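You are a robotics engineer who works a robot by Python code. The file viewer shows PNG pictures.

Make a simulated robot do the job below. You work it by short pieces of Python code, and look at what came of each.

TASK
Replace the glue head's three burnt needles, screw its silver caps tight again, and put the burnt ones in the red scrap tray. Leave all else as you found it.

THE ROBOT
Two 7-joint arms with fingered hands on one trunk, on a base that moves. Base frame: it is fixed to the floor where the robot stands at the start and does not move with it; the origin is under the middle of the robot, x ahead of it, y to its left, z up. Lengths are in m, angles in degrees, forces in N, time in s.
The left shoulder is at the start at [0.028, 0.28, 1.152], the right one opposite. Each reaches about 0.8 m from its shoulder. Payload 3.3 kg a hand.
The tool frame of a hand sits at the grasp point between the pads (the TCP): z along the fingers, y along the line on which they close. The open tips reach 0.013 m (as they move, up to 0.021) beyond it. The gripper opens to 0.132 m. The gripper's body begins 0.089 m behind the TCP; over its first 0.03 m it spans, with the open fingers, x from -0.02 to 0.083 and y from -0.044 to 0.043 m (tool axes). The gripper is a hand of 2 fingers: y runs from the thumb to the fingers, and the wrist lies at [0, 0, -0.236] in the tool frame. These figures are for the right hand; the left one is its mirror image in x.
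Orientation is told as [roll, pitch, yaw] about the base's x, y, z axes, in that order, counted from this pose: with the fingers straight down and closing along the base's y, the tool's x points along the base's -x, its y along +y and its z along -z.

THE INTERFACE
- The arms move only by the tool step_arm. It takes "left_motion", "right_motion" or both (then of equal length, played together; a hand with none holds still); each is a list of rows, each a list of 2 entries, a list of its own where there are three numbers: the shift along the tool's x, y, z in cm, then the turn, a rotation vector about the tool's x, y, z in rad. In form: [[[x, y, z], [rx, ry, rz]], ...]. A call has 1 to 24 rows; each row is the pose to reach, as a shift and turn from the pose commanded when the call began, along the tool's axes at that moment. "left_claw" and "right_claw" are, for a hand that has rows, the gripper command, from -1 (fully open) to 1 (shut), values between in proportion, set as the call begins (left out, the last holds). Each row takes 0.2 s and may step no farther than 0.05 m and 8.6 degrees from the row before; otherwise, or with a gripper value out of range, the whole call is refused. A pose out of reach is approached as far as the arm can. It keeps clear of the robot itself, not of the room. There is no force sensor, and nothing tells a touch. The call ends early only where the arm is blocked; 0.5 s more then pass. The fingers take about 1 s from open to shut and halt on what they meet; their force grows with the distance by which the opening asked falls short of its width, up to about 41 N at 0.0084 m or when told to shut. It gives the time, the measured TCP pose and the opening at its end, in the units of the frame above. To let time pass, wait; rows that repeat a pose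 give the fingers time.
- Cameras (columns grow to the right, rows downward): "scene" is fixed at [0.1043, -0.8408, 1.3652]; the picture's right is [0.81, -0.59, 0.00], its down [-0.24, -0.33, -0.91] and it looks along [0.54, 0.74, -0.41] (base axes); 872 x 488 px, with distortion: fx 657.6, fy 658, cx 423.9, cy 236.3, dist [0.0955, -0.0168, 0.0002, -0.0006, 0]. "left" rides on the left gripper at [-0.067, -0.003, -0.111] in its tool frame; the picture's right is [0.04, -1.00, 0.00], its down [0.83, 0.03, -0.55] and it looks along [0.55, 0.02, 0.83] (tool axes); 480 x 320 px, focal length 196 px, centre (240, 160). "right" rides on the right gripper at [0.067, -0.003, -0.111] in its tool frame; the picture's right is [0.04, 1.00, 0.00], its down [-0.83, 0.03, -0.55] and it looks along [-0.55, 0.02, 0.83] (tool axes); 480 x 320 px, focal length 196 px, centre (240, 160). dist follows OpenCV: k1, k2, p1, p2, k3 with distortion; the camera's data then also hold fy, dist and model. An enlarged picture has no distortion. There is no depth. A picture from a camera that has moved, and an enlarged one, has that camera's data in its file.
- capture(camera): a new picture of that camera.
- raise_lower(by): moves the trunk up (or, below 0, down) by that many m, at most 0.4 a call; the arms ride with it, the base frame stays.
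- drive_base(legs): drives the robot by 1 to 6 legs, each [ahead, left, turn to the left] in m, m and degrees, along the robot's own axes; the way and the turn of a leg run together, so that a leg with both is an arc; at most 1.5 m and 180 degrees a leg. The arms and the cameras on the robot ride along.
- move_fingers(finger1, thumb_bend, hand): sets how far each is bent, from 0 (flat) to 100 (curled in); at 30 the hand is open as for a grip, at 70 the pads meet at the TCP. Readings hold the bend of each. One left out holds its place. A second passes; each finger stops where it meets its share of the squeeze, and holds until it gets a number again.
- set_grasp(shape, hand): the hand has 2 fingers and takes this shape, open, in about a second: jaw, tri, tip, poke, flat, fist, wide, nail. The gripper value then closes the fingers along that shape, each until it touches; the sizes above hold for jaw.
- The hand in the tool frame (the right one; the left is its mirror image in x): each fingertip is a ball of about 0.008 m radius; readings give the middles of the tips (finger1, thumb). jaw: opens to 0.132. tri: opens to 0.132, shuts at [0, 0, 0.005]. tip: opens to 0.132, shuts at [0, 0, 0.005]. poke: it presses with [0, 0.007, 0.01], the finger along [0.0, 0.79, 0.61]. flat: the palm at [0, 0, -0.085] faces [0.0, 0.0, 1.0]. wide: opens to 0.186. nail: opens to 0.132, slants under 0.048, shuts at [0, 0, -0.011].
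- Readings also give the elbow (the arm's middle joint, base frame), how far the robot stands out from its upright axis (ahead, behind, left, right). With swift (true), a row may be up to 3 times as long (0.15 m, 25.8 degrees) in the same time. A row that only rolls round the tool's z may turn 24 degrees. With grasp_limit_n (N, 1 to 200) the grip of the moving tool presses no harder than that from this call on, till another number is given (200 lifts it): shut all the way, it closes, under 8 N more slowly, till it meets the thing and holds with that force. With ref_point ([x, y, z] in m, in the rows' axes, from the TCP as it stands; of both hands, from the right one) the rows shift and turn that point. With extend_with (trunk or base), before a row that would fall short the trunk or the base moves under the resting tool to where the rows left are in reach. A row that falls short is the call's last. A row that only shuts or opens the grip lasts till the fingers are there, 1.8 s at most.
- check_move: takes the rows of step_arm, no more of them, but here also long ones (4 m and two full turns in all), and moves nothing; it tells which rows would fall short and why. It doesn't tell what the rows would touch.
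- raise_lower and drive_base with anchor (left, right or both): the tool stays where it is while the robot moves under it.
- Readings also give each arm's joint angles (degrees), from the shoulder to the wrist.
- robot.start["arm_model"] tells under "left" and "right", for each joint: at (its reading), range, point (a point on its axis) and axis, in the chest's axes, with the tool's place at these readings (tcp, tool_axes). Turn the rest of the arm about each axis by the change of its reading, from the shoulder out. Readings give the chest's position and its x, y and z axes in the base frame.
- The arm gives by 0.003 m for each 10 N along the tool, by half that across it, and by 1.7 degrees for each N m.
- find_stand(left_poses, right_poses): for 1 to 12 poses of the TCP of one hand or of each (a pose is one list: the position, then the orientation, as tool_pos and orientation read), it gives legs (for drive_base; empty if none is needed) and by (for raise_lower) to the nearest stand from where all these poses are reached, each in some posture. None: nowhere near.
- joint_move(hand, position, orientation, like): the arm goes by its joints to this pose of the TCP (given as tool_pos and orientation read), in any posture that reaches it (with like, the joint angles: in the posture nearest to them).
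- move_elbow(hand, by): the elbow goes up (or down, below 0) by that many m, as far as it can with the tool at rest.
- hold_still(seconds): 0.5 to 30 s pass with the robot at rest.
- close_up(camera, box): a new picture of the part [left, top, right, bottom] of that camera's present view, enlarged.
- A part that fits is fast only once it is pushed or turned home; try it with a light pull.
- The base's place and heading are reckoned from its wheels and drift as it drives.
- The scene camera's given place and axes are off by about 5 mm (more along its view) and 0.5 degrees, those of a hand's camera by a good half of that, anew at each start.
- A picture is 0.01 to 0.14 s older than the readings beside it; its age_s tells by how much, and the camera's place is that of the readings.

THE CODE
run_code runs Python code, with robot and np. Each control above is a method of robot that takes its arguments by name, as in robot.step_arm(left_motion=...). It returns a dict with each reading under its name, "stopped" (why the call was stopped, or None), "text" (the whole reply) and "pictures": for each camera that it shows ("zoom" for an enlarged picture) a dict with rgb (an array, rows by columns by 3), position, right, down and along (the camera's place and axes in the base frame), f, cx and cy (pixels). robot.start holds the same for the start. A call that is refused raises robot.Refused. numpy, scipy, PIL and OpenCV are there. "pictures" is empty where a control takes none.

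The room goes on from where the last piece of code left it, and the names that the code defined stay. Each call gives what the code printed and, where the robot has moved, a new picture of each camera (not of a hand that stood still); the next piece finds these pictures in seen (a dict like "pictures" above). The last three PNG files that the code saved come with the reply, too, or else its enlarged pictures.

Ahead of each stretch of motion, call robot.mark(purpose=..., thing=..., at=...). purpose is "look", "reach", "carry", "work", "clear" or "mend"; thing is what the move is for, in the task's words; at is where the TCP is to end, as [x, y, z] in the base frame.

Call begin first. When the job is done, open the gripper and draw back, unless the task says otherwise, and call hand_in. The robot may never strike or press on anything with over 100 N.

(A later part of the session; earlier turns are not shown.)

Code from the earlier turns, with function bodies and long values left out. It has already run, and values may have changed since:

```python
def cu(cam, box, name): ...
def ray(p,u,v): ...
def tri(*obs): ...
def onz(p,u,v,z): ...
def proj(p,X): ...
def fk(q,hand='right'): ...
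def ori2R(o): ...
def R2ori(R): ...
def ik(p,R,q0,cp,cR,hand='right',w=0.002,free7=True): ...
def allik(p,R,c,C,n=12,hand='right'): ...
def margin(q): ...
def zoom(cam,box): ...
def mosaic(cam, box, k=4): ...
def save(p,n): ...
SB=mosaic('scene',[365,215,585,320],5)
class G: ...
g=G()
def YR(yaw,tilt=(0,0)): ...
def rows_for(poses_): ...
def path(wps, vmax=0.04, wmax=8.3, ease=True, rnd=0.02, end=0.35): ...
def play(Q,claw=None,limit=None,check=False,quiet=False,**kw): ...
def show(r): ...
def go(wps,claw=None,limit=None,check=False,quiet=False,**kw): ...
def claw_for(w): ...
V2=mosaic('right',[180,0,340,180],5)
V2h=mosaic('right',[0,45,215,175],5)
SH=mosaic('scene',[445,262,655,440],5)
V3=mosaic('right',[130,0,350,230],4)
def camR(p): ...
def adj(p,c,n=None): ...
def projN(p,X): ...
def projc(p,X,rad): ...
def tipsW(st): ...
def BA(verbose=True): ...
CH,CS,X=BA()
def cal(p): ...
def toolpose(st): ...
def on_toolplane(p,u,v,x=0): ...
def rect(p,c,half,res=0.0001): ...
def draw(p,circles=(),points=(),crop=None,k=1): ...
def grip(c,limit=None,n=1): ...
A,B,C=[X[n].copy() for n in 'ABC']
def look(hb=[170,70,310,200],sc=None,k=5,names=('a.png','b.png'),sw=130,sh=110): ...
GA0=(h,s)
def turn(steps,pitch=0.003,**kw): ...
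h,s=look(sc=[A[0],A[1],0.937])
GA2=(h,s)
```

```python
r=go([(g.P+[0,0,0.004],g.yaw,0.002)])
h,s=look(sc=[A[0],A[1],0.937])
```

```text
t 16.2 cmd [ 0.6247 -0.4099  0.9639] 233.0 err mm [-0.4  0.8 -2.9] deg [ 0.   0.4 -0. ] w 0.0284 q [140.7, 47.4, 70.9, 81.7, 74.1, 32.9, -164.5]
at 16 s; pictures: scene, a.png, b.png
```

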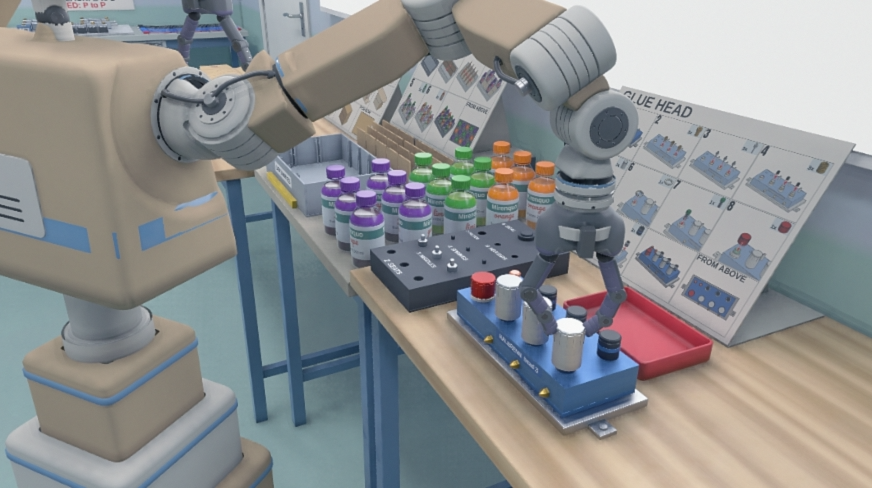

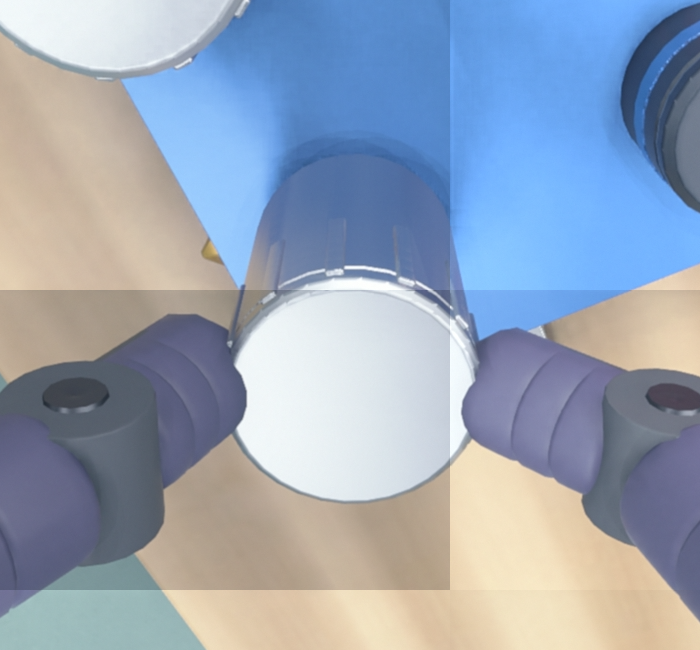

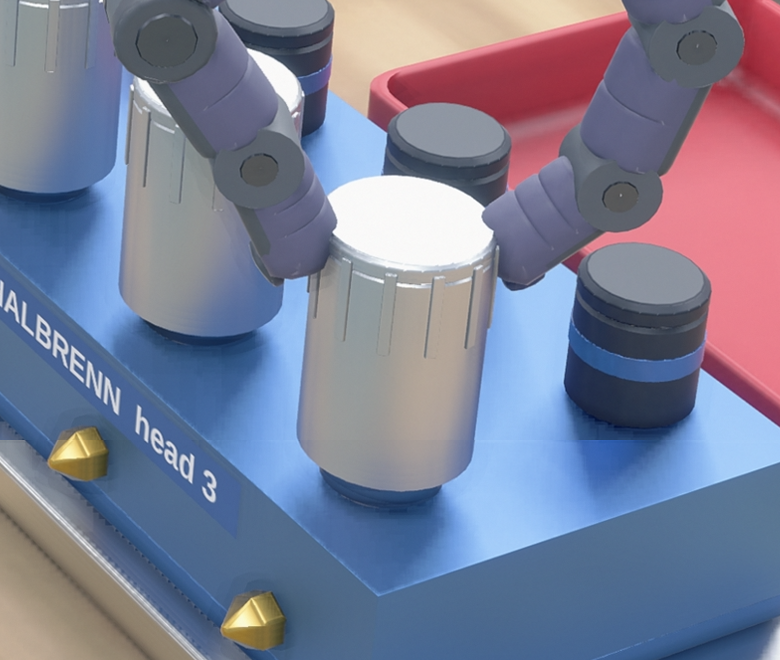

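```python
def spin_steps(total,first=12,last=12,mx=23.5):
    sgn=np.sign(total);a=abs(total)
    if a<=first+last: return [total/2,total/2]
    n=int(np.ceil((a-first-last)/mx));return [sgn*x for x in [first]+[(a-first-last)/n]*n+[last]]
def rewind(total,z,w=0.043):
    grip(claw_for(w))
    st=np.cumsum(spin_steps(total));n=len(st)
    zz=np.interp(np.arange(n),[0,n-5,n-1],[g.P[2],g.P[2],z])
    return play(np.array([[g.P[0],g.P[1],zz[i],g.yaw+st[i]] for i in range(n)]))
try:
    r=rewind(-335,0.9585)
except robot.Refused as e:
    print('refused',e)
```

```text
t 17.5 cmd [ 0.6247 -0.4099  0.9639] 233.0 err mm [-0.2  1.1  1.8] deg [-0.   0.3 -0.1] w 0.0433 q [141.6, 47.5, 70.5, 80.6, 74.4, 33.7, -163.7]
t 21.2 cmd [ 0.6247 -0.4099  0.9585] -102.0 err mm [-0.6  1.5  2.7] deg [ 0.   0.  -0.3] w 0.0433 q [161.0, 41.6, 82.2, 89.0, 38.9, 44.8, 153.5]
at 21 s; pictures: scene, right
```

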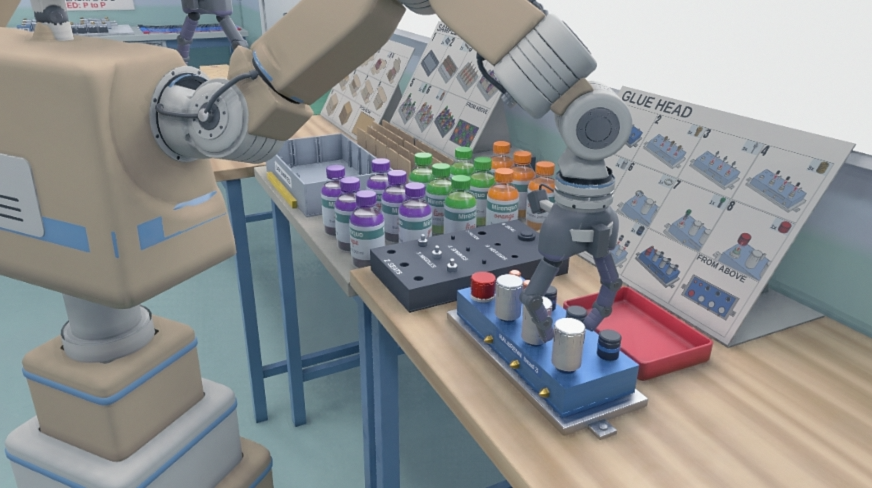

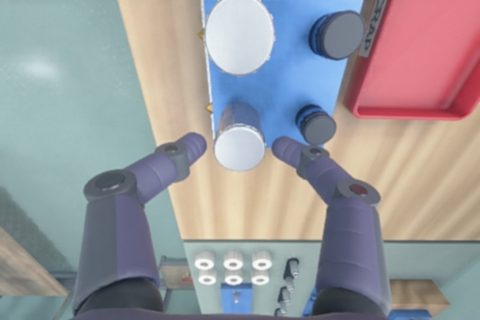

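```python
def now():
    r=robot.capture(camera='right');g.st=r;return r
r=now();show(r)
h,s=look(sc=[A[0],A[1],0.937],names=None)
save(draw(h,[(A+[0,0,0.002],0.0155)],tipsW(g.st)),'a.png');save(draw(s,[(A+[0,0,0.002],0.0155)],tipsW(g.st)),'b.png')
```

```text
Traceback (most recent call last):
  File "code26", line 4, in <module>
    r=now();show(r)
            ~~~~^^^
  File "code14", line 48, in show
    e=np.array(r['right_tool_pos'])-g.P
               ~^^^^^^^^^^^^^^^^^^
KeyError: 'right_tool_pos'
at 21 s; pictures: none, as the robot has not moved
```

```python
print(r.keys(), r['text'])
lastlog=g.log[-1]
# rebuild last readings
g.st=dict(t=21.2,right_tool_pos=lastlog[2],right_orientation=lastlog[3],right_fingertips=[[0,0.0295,0.005],[0,-0.03,0.005]])
T3,R3=toolpose(V3['st']);MOUNT_T=R3.T@(V3['position']-T3);MOUNT_R=R3.T@camR(V3);print(MOUNT_T)
T2,R2_=toolpose(V2['st']);print(R2_.T@(V2['position']-T2))
def tcp_of(p):
    R=camR(p)@MOUNT_R.T;return p['position']-R@MOUNT_T,R
p=r['pictures']['right'];print(tcp_of(p)[0],R2ori(tcp_of(p)[1]),lastlog)
h,s=look(sc=[A[0],A[1],0.937],names=None)
save(draw(h,[(A+[0,0,0.002],0.0155)],tipsW(g.st)),'a.png');save(draw(s,[(A+[0,0,0.002],0.0155)],tipsW(g.st)),'b.png')
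```

```text
dict_keys(['stopped', 'text', 'taken', 'pictures']) taken
[ 0.0659 -0.0031 -0.1092]
[ 0.0663 -0.0022 -0.1108]
[ 0.6243 -0.4103  0.9608] [   0.1059   -0.1841 -102.4358] (array([ 0.6247, -0.4099,  0.9585]), -102.00000000000006, [0.6241, -0.4084, 0.9612], [0.0, 0.0, -102.3])
at 21 s; pictures: a.png, b.png
```

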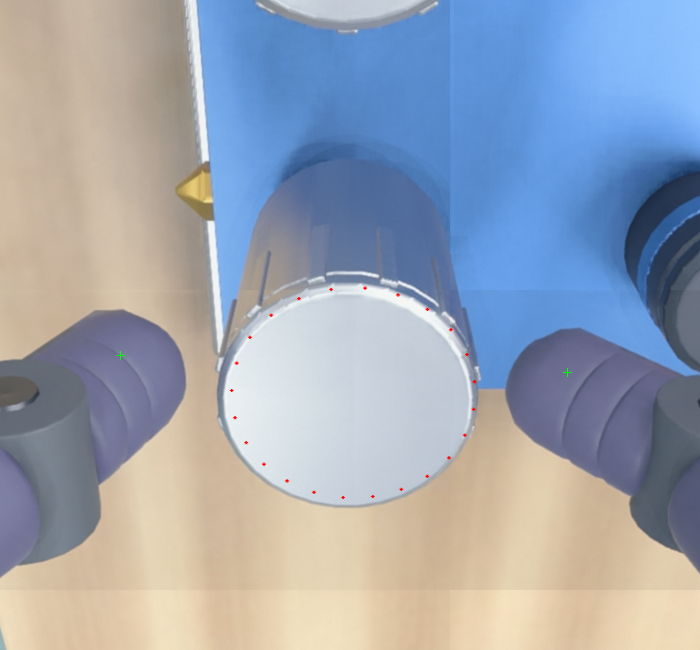

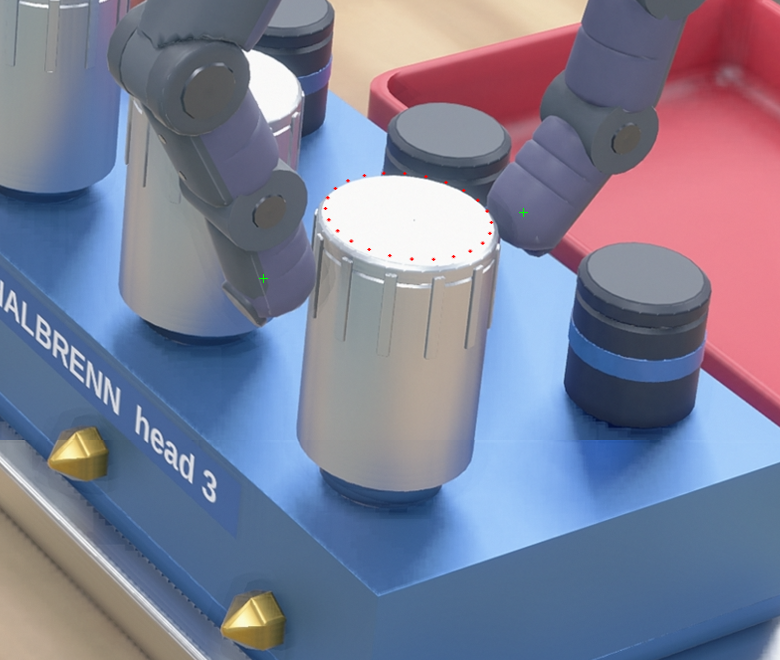

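```python
grip(1.0)
def capz(s):
    # top edge of cap A's white face in the scene zoom
    im=s['rgb'].astype(float).min(2)[:,395:425].mean(1);i=np.argmax(im[100:]>240)+100;return i
r=turn([10,20,20],pitch=0.003*360/50)
h,s=look(sc=[A[0],A[1],0.937]);print(capz(GA0[1]),capz(GA2[1]),capz(s))
```

```text
t 22.4 cmd [ 0.6247 -0.4099  0.9585] -102.0 err mm [0.2 1.5 2.6] deg [ 0.1 -0.1 -0.2] w 0.0293 q [160.9, 41.6, 82.2, 89.2, 39.0, 44.5, 153.2]
t 23.6 cmd [ 0.6247 -0.4099  0.9615] -52.0 err mm [-2.2  0.8 -0.4] deg [ 0.4  0.2 -0.2] w 0.0287 q [153.6, 43.6, 77.6, 86.5, 53.3, 41.7, 110.5]
187 179 100
at 24 s; pictures: scene, right, a.png, b.png
```

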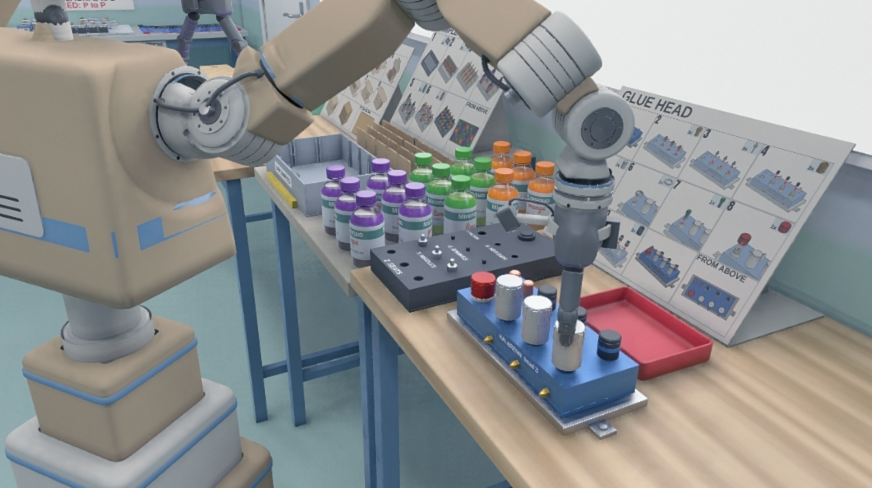

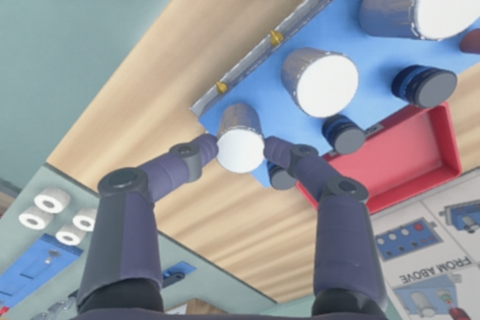

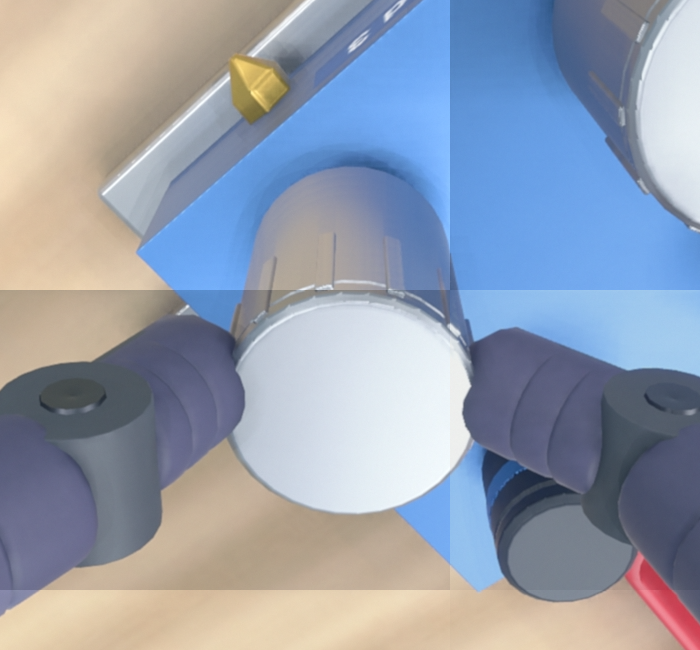

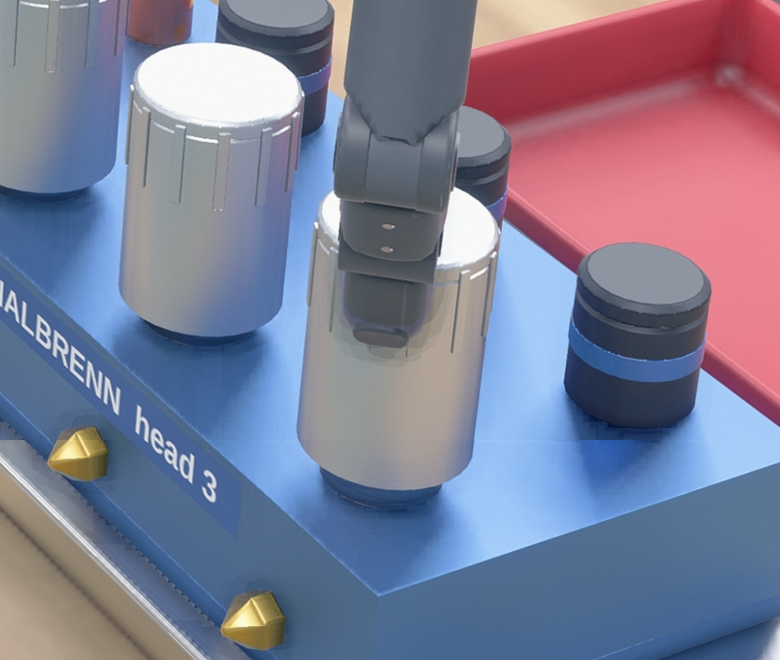

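```python
def rim(s,c0=375,c1=395,r0=430,r1=520):
    im=s['rgb'].astype(float)[r0:r1,c0:c1,0].mean(1);d=im[:-2]-im[2:];i=np.argmax(d)
    return r0+i+1
print(rim(GA0[1]),rim(GA2[1]),rim(s))
r=turn([16,22,22,15],pitch=0.002)
h,s=look(sc=[A[0],A[1],0.937]);print(rim(s))
```

```text
498 490 489
t 24.8 cmd [ 0.6247 -0.4099  0.9619] 23.0 err mm [-1.9 -0.6 -0.6] deg [-0.1  0.2 -0.4] w 0.0286 q [144.4, 46.6, 72.5, 82.4, 69.0, 35.9, 43.7]
487
at 25 s; pictures: scene, right, a.png, b.png
```

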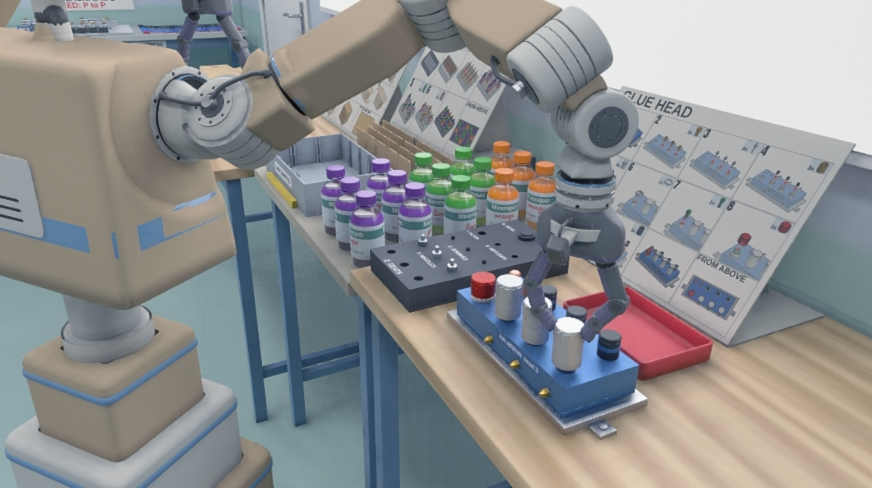

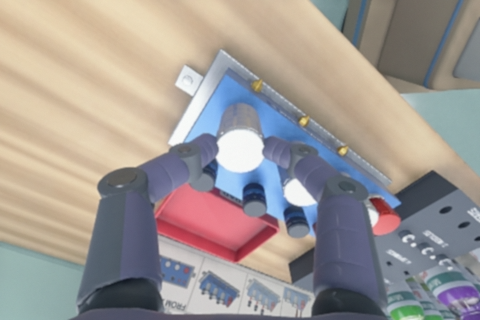

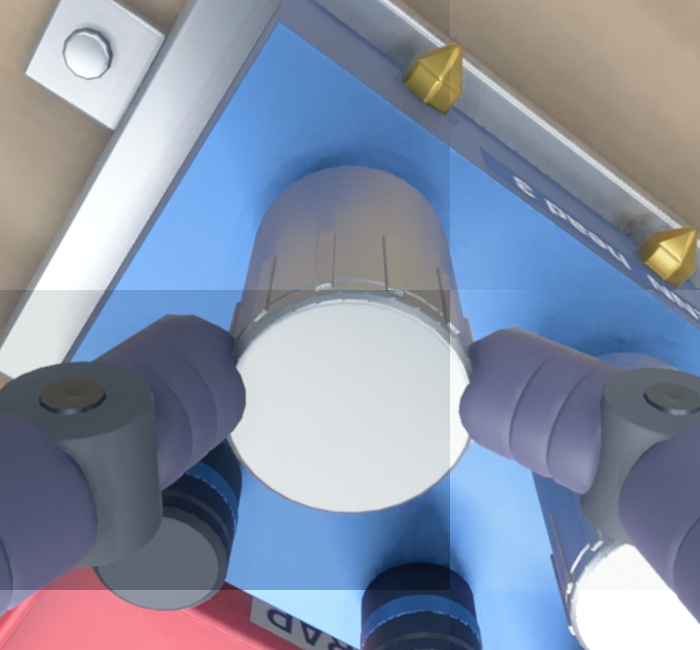

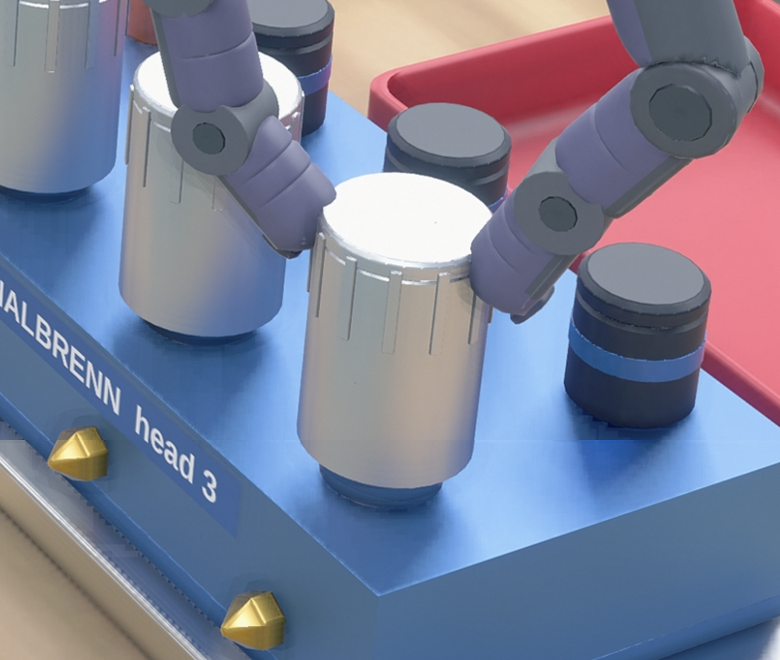

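```python
r=turn([20,23,23,20],pitch=0.002)
h,s=look(sc=[A[0],A[1],0.937],names=None);print(rim(s))
if rim(s)>482:
    r=turn([20,23,23,23,23,12],pitch=0.002)
    h,s=look(sc=[A[0],A[1],0.937],names=None);print(rim(s))
save(h,'a.png');save(s,'b.png')
```

```text
t 26.0 cmd [ 0.6247 -0.4099  0.9624] 109.0 err mm [ 0.3 -0.6  0.5] deg [-0.3  0.2 -0.3] w 0.0288 q [143.7, 46.5, 72.1, 82.4, 69.8, 35.2, -42.0]
485
t 27.6 cmd [ 0.6247 -0.4099  0.9631] 233.0 err mm [0.9 2.3 1.5] deg [ 0.1 -0.5 -0.4] w 0.0287 q [143.4, 46.9, 71.3, 82.2, 71.7, 34.4, -165.5]
482
at 28 s; pictures: scene, right, a.png, b.png
```

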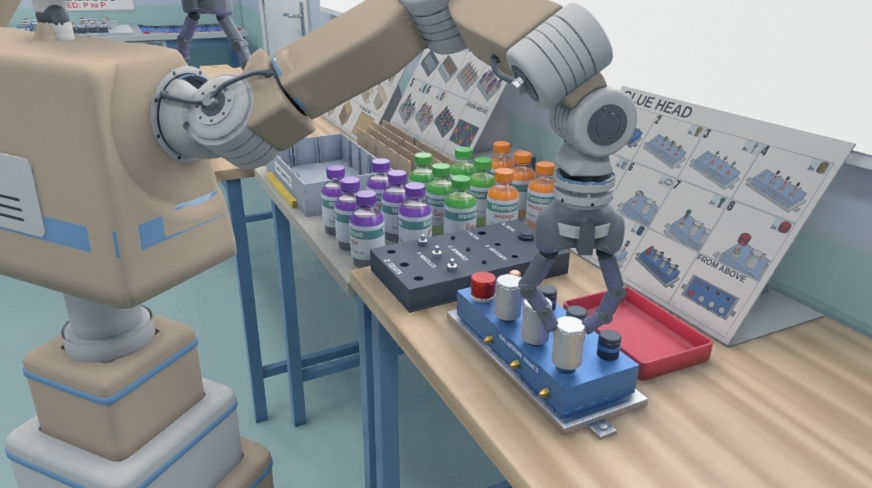

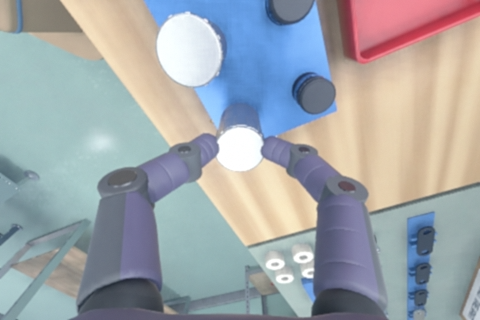

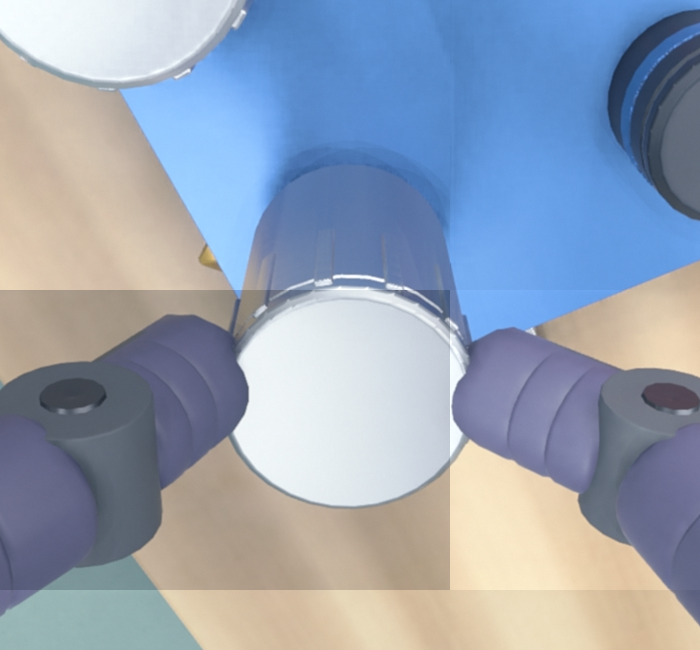

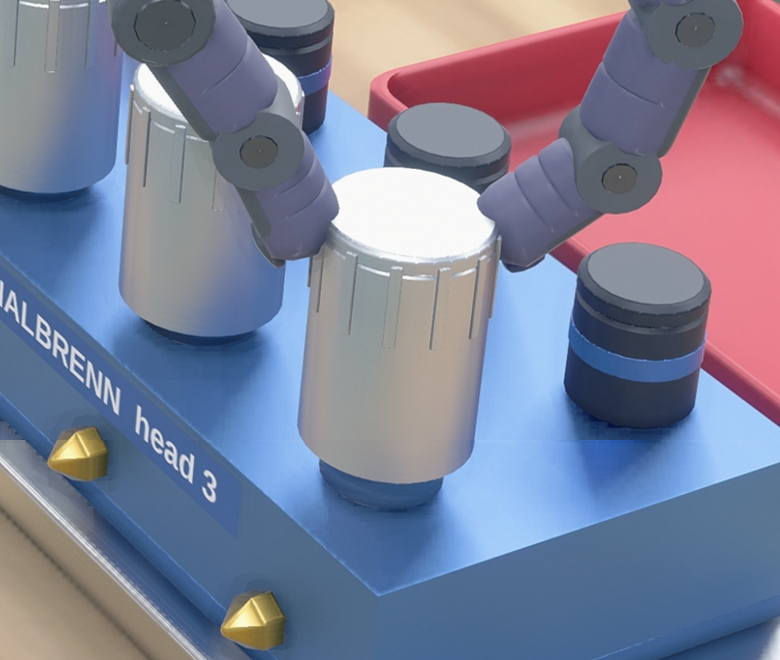

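```python
r=rewind(-335,0.9585)
h,s=look(sc=[A[0],A[1],0.937],names=None);print(rim(s))
save(draw(h,[(A+[0,0,0.0037],0.0155)],tipsW(g.st)),'a.png');save(draw(s,[(A+[0,0,0.0037],0.0155)],tipsW(g.st)),'b.png')
print(tcp_of(h)[0])
```

```text
t 28.7 cmd [ 0.6247 -0.4099  0.9631] 233.0 err mm [0.1 0.6 4.2] deg [ 0.3 -0.3 -0.2] w 0.0424 q [143.8, 46.9, 71.1, 81.7, 71.6, 34.9, -165.2]
t 32.4 cmd [ 0.6247 -0.4099  0.9585] -102.0 err mm [-0.1  2.1  2.7] deg [ 0.3 -0.1 -0.2] w 0.0425 q [161.0, 41.8, 82.2, 88.7, 39.2, 45.1, 153.5]
482
[ 0.6245 -0.4079  0.9614]
at 32 s; pictures: scene, right, a.png, b.png
```

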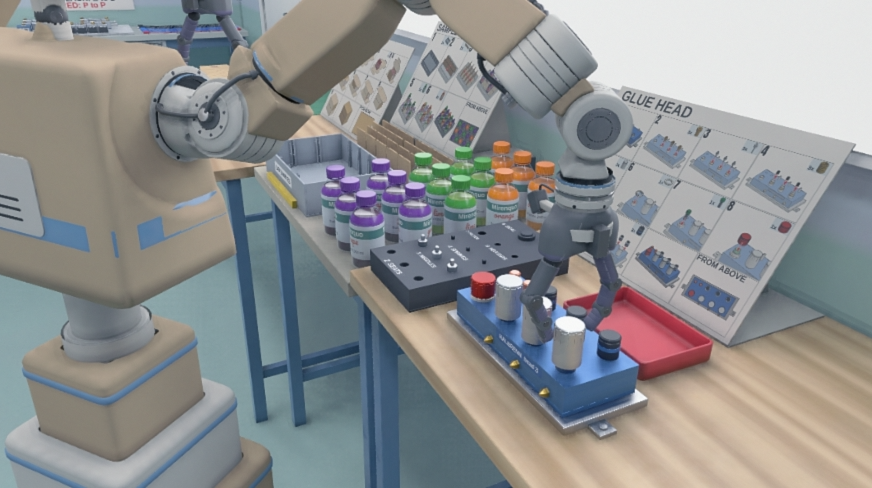

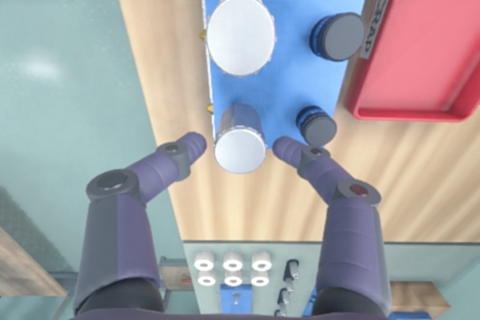

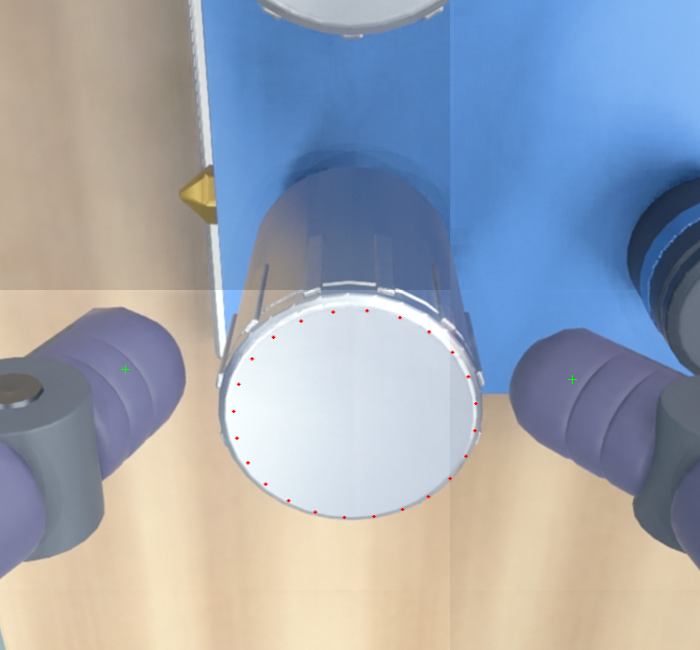

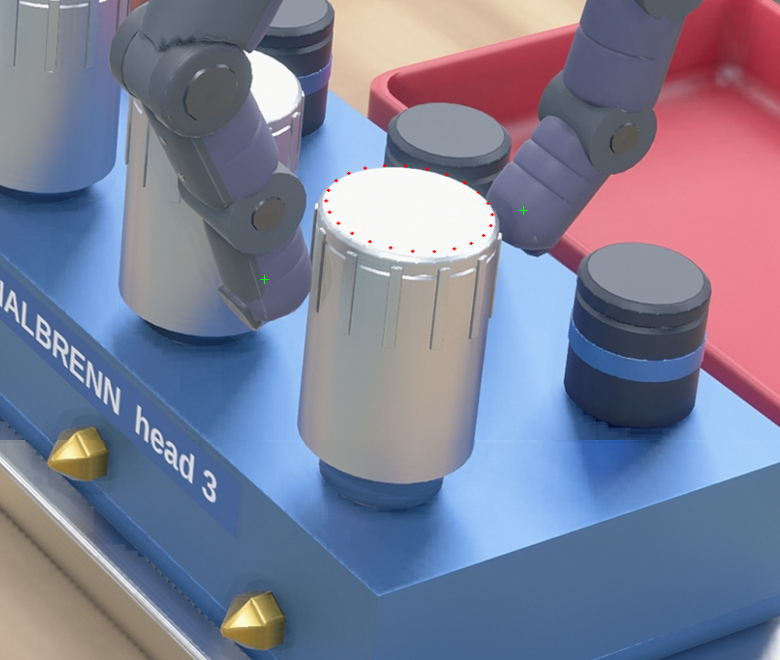

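```python
g.P=g.P+[0,0.0016,0.0027]
go([([A[0],A[1],0.9605],g.yaw)])
grip(1.0)
r=turn([10,20,20,12],pitch=0.0028*360/62)
h,s=look(sc=[A[0],A[1],0.937]);print(rim(s))
```

```text
t 32.9 cmd [ 0.6247 -0.4099  0.9605] -102.0 err mm [ 0.4 -0.4 -0.5] deg [0.4 0.1 0. ] w 0.0425 q [161.2, 42.1, 82.1, 88.2, 39.2, 45.3, 153.5]
t 34.0 cmd [ 0.6247 -0.4099  0.9605] -102.0 err mm [-0.3 -1.1 -1.6] deg [ 0.3  0.  -0.2] w 0.0273 q [161.2, 42.1, 82.1, 88.3, 39.2, 45.2, 153.4]
t 35.3 cmd [ 0.6247 -0.4099  0.9633] -40.0 err mm [-0.  -1.7 -2. ] deg [-0.1  0.1  0.2] w 0.0277 q [151.6, 44.3, 76.3, 85.7, 56.9, 40.2, 99.8]
480
at 35 s; pictures: scene, right, a.png, b.png
```

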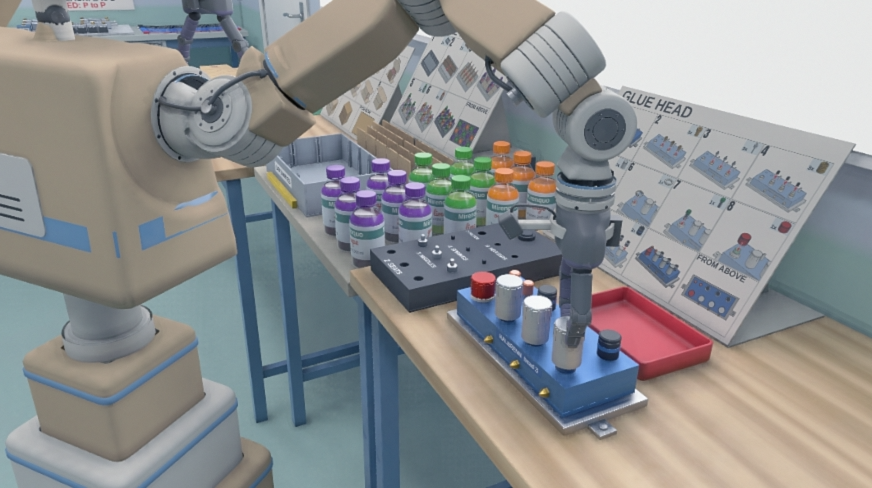

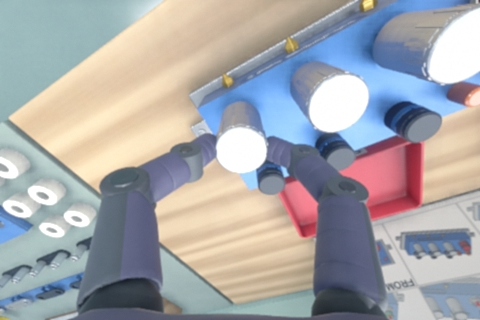

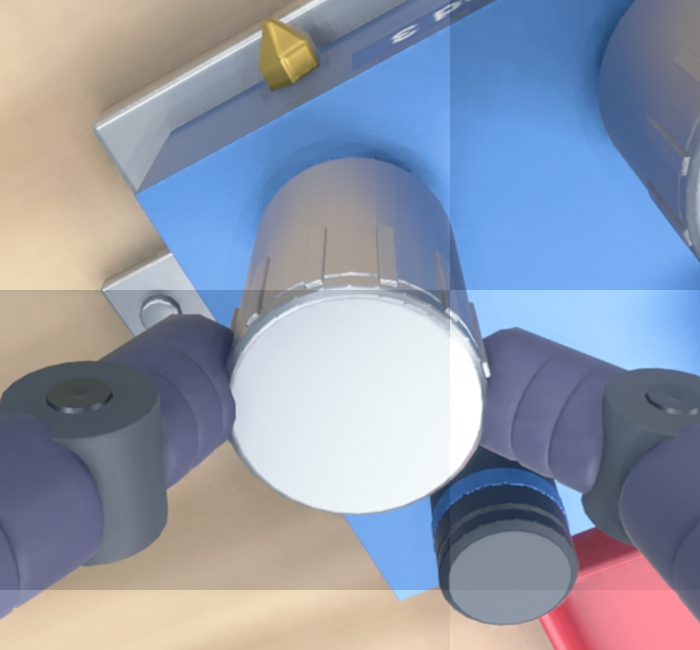

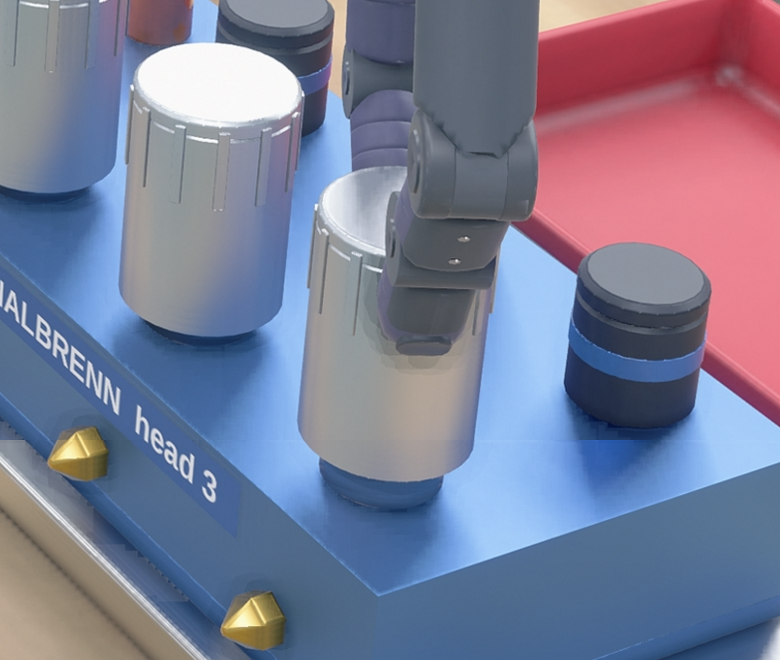

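```python
tot=742
for steps in ([20,23,23,23],[23,23,23,23],[23,23,23,23]):
    r=turn(steps,pitch=0.002);tot+=sum(steps)
    h,s=look(sc=[A[0],A[1],0.937],names=None);exp=498-tot/360*8.6;print(tot,rim(s),round(exp,1))
    if abs(rim(s)-exp)>2.5: break
save(h,'a.png');save(s,'b.png')
```

```text
t 36.5 cmd [ 0.6247 -0.4099  0.9638] 49.0 err mm [ 0.4 -0.6 -2.6] deg [0.2 0.2 0.3] w 0.0275 q [145.5, 46.6, 72.9, 82.3, 67.9, 36.7, 16.8]
831 478 478.1
t 37.6 cmd [ 0.6247 -0.4099  0.9643] 141.0 err mm [-0.4  1.  -3.9] deg [ 0.2 -0.2  0.1] w 0.0274 q [143.8, 47.1, 72.1, 82.2, 70.3, 34.9, -74.4]
923 476 476.0
t 39.0 cmd [ 0.6247 -0.4099  0.9648] 233.0 err mm [-0.7  0.7 -2.7] deg [ 0.1 -0.1  0. ] w 0.0274 q [142.8, 47.3, 71.3, 81.7, 72.1, 34.2, -165.5]
1015 474 473.8
at 39 s; pictures: scene, right, a.png, b.png
```

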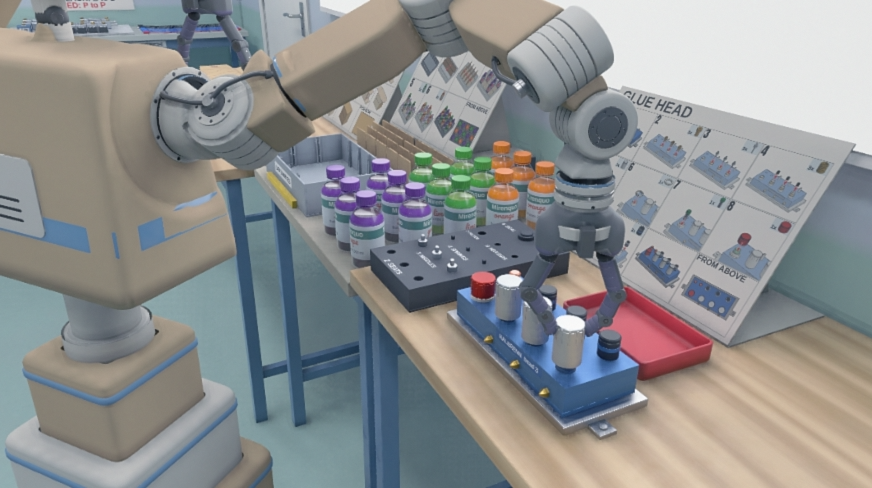

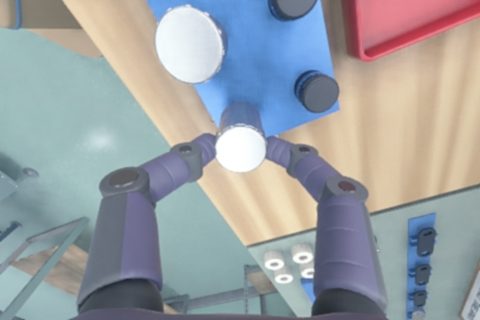

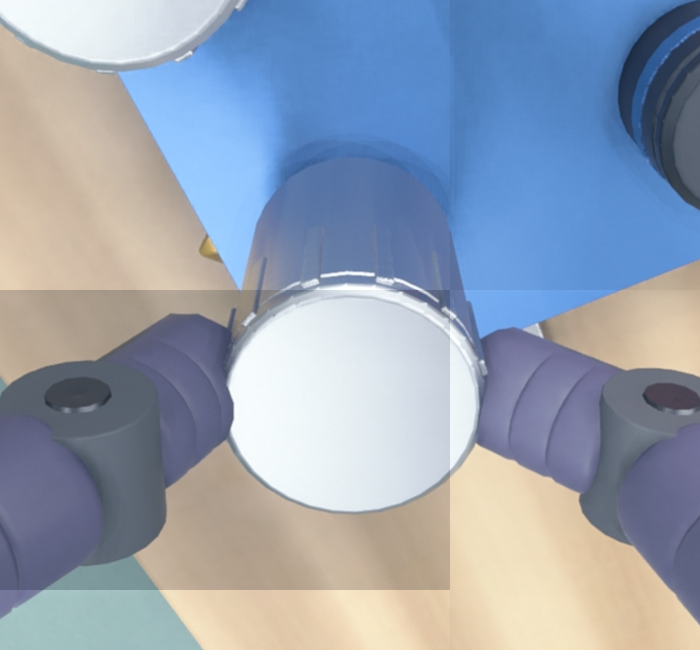

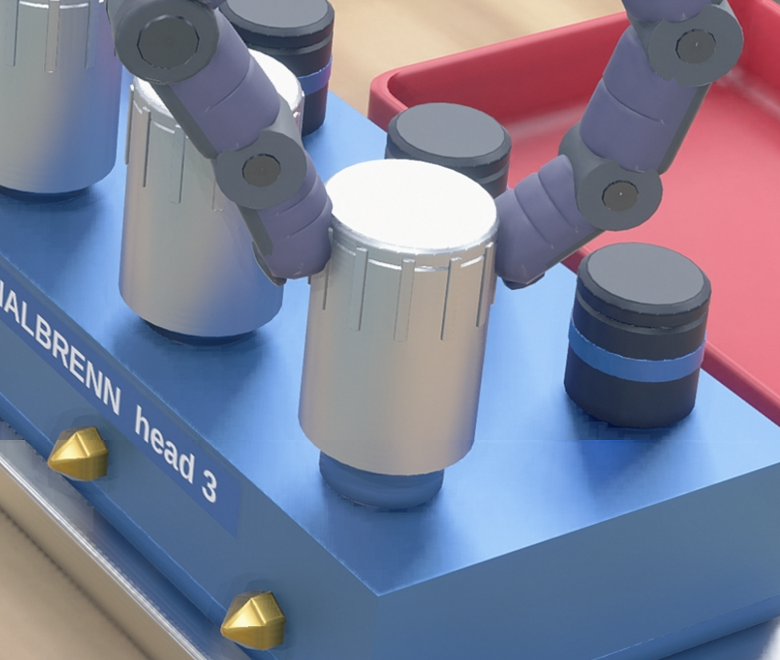

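```python
r=rewind(-335,0.962)
grip(1.0)
first=True
for steps in ([12,22,23,23],[21,21,21,21],[21,21,21,21],[22,22,22,21]):
    r=turn(steps,pitch=0.003*360/80 if first else 0.002);tot+=sum(steps);first=False
    h,s=look(sc=[A[0],A[1],0.937],names=None);exp=498-tot/360*8.6;print(tot,rim(s),round(exp,1))
    if abs(rim(s)-exp)>2.5: break
save(h,'a.png');save(s,'b.png')
```

```text
t 40.0 cmd [ 0.6247 -0.4099  0.9648] 233.0 err mm [ 0.3 -1.2 -0.9] deg [ 0.1 -0.1 -0.1] w 0.0437 q [143.5, 47.4, 71.0, 80.9, 72.2, 34.8, -164.8]
t 43.6 cmd [ 0.6247 -0.4099  0.962 ] -102.0 err mm [ 0.5 -0.4  0.8] deg [ 0.3  0.1 -0.5] w 0.0437 q [161.2, 42.1, 81.8, 87.6, 39.7, 45.8, 154.3]
t 45.2 cmd [ 0.6247 -0.4099  0.962 ] -102.0 err mm [-0.9  0.5 -1. ] deg [ 0.3  0.  -0.2] w 0.0284 q [161.1, 42.1, 81.7, 88.0, 39.8, 45.4, 153.9]
t 47.2 cmd [ 0.6247 -0.4099  0.965 ] -22.0 err mm [-0.7 -1.9 -1.3] deg [ 0.1 -0.  -0.3] w 0.0281 q [149.4, 45.3, 74.3, 83.7, 62.3, 39.1, 85.4]
1095 461 471.8
at 47 s; pictures: scene, right, a.png, b.png
```

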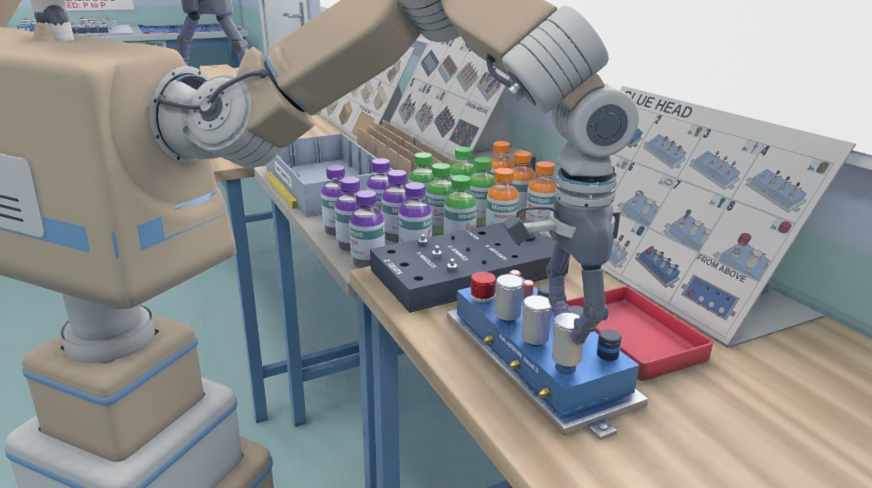

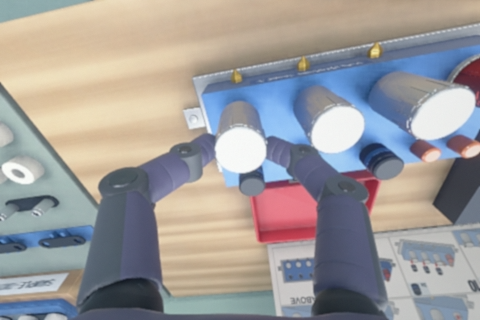

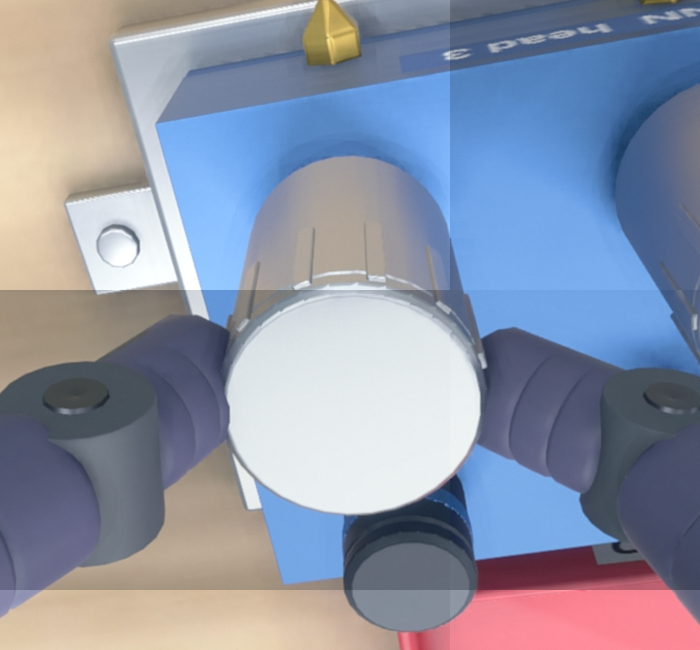

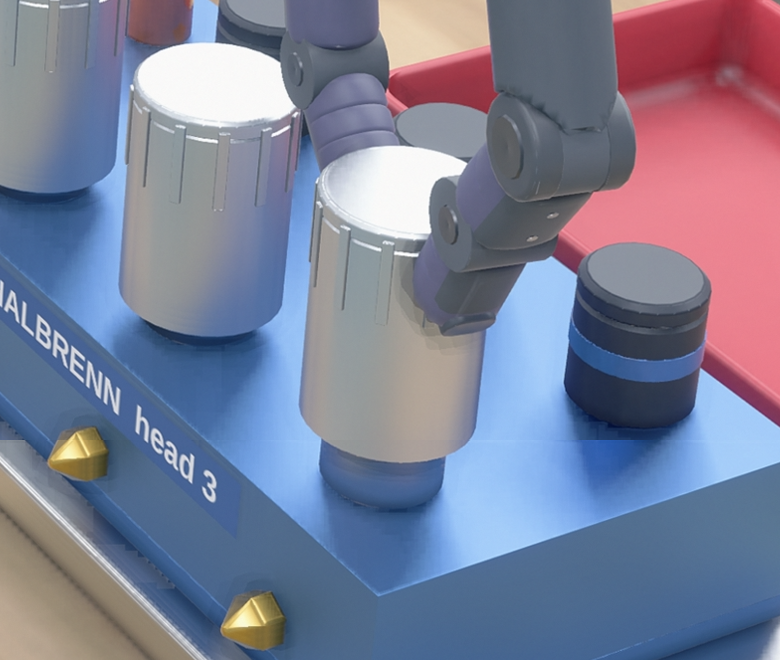

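```python
pc,e=tri((cal(SH),583,822),(cal(h),114,39));print('plate corner',pc,e)
def onvert(p,u,v,xy):
    o,d=ray(cal(p),u,v);t=((np.array(xy[:2])-o[:2])@d[:2])/(d[:2]@d[:2]);return o+t*d
print('table',onvert(SH,583,856,pc), 'head bottom',onvert(SH,583,765,X['hFR']),'block bottom',onvert(SB,222,487,X['bFR']))
ZT=onvert(SH,583,856,pc)[2]
U=(C-A)[:2];U/=np.linalg.norm(U);Nn=np.array([U[1],-U[0]]);HY=np.degrees(np.arctan2(Nn[1],Nn[0]));print('head yaw',HY)
for p,uv in [(V3,(44,0)),(V3,(192,878)),(V2h,(0,68)),(V2h,(150,0))]:
    e=onz(cal(p),*uv,ZT);print('edge',e,(e[:2]-A[:2])@Nn)
print('plate front',(pc[:2]-A[:2])@Nn,'nozzle',(X['zA'][:2]-A[:2])@Nn)
print('cap bottom',onvert(GA0[1],385,498,A[:2]-0.0165*np.array([0.77,0.638])))
robot.mark(purpose='carry',thing='silver cap',at=[0.553,-0.397,0.897])
r=go([([A[0],A[1],0.985],g.yaw,0.008),([A[0],A[1],1.03],g.yaw,0.014)])
h,s=look(hb=[170,40,310,200],sc=[A[0],A[1],0.965],sh=150)
```

```text
plate corner [ 0.5845 -0.4491  0.8627] [0.0006, 0.0006]
table [ 0.5846 -0.4493  0.853 ] head bottom [ 0.5965 -0.4368  0.8647] block bottom [ 0.5971 -0.13    0.8524]
head yaw -9.867177162808073
edge [ 0.5355 -0.3086  0.853 ] -0.10520105133217762
edge [ 0.4768 -0.6401  0.853 ] -0.10630638704156613
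edge [ 0.5088 -0.4465  0.853 ] -0.10792576749892147
edge [ 0.5196 -0.384   0.853 ] -0.10801457172156427
plate front -0.032922690041293924 nozzle -0.03502623479434251
cap bottom [ 0.6129 -0.4215  0.91  ]
t 49.2 cmd [ 0.6247 -0.4099  1.03  ] -22.0 err mm [-1.2 -0.4 -0.3] deg [ 0.1 -0.  -0.3] w 0.0284 q [158.8, 40.1, 69.5, 78.2, 65.7, 50.2, 90.6]
at 49 s; pictures: scene, right, a.png, b.png
```

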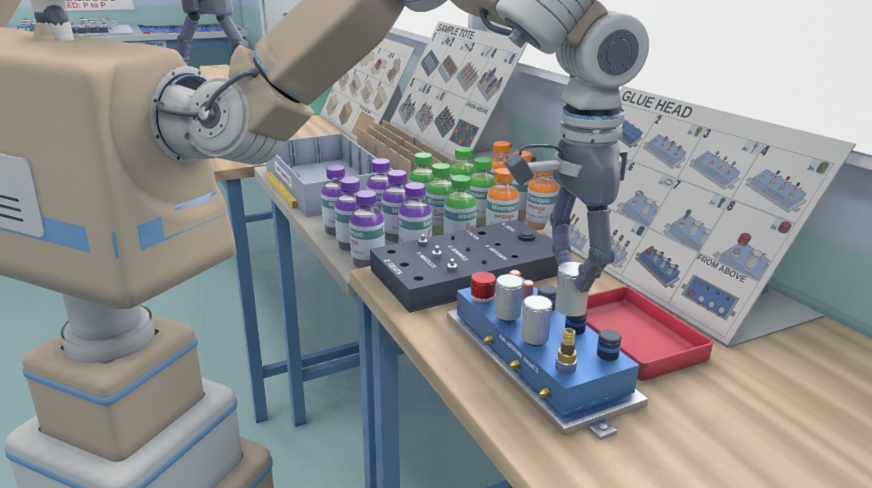

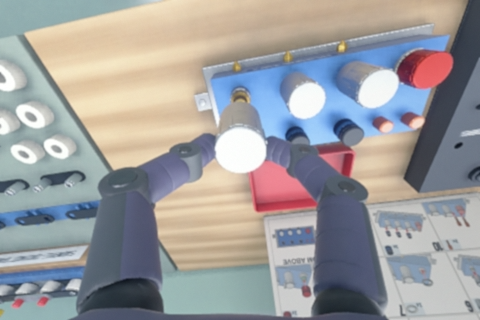

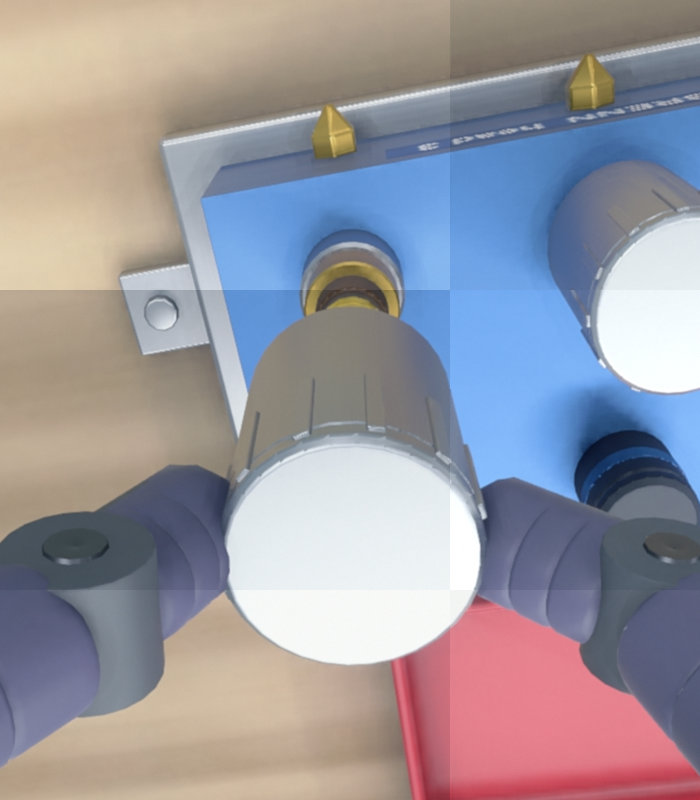

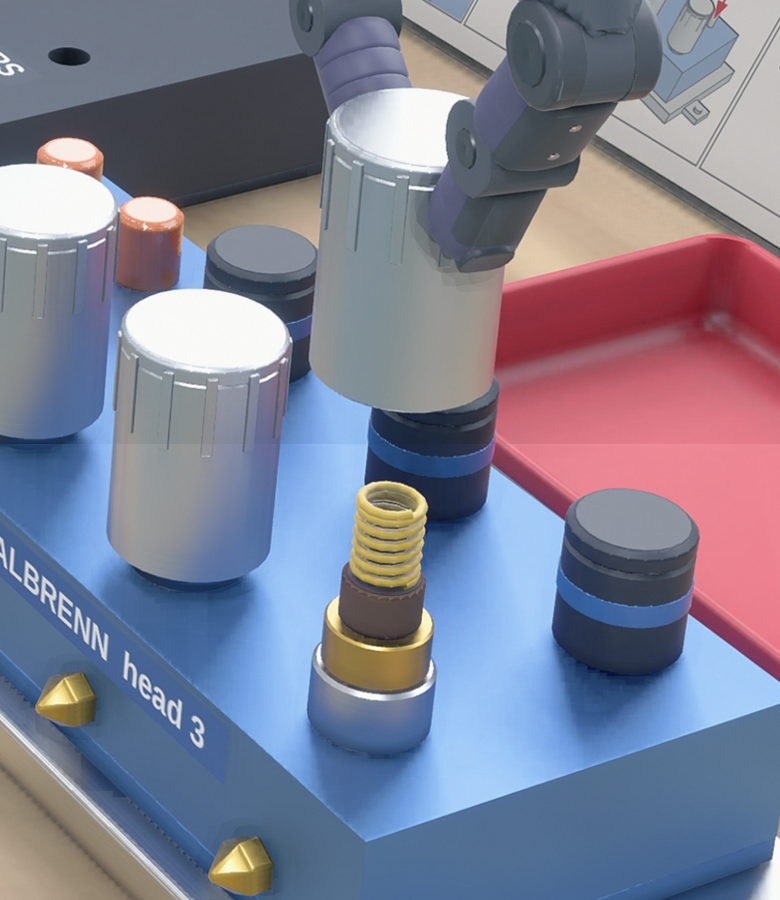

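```python
STACK_A=(h,s)
U3=np.r_[U,0];N3=np.r_[Nn,0]
PARK={'A':A-0.068*N3-0.013*U3,'B':B-0.068*N3,'C':C-0.068*N3+0.013*U3}
def at(p,z): return np.array([p[0],p[1],z])
pa=PARK['A'];print(pa)
wps=[(at(pa+0.025*N3,1.022),-22,0.025),(at(pa,0.99),-22,0.03),(at(pa,0.915),-22,0.03),(at(pa,0.8985),-22,0.008)]
print(go(wps,check=True)['text'])
r=go(wps)
h,s=look(hb=[170,40,310,200],sc=at(pa,0.885))
```

```text
[ 0.5555 -0.411   0.9612]
every row is in reach
right fingertips at the last pose, as now bent (base frame): [[0.564, -0.392, 0.894], [0.548, -0.43, 0.894]]
t 51.3 cmd [ 0.5555 -0.411   0.8985] -22.0 err mm [-1.1 -0.1 -1.4] deg [ 0.1  0.1 -0.3] w 0.0284 q [145.1, 52.2, 72.6, 96.5, 58.4, 25.8, 69.0]
at 51 s; pictures: scene, right, a.png, b.png
```

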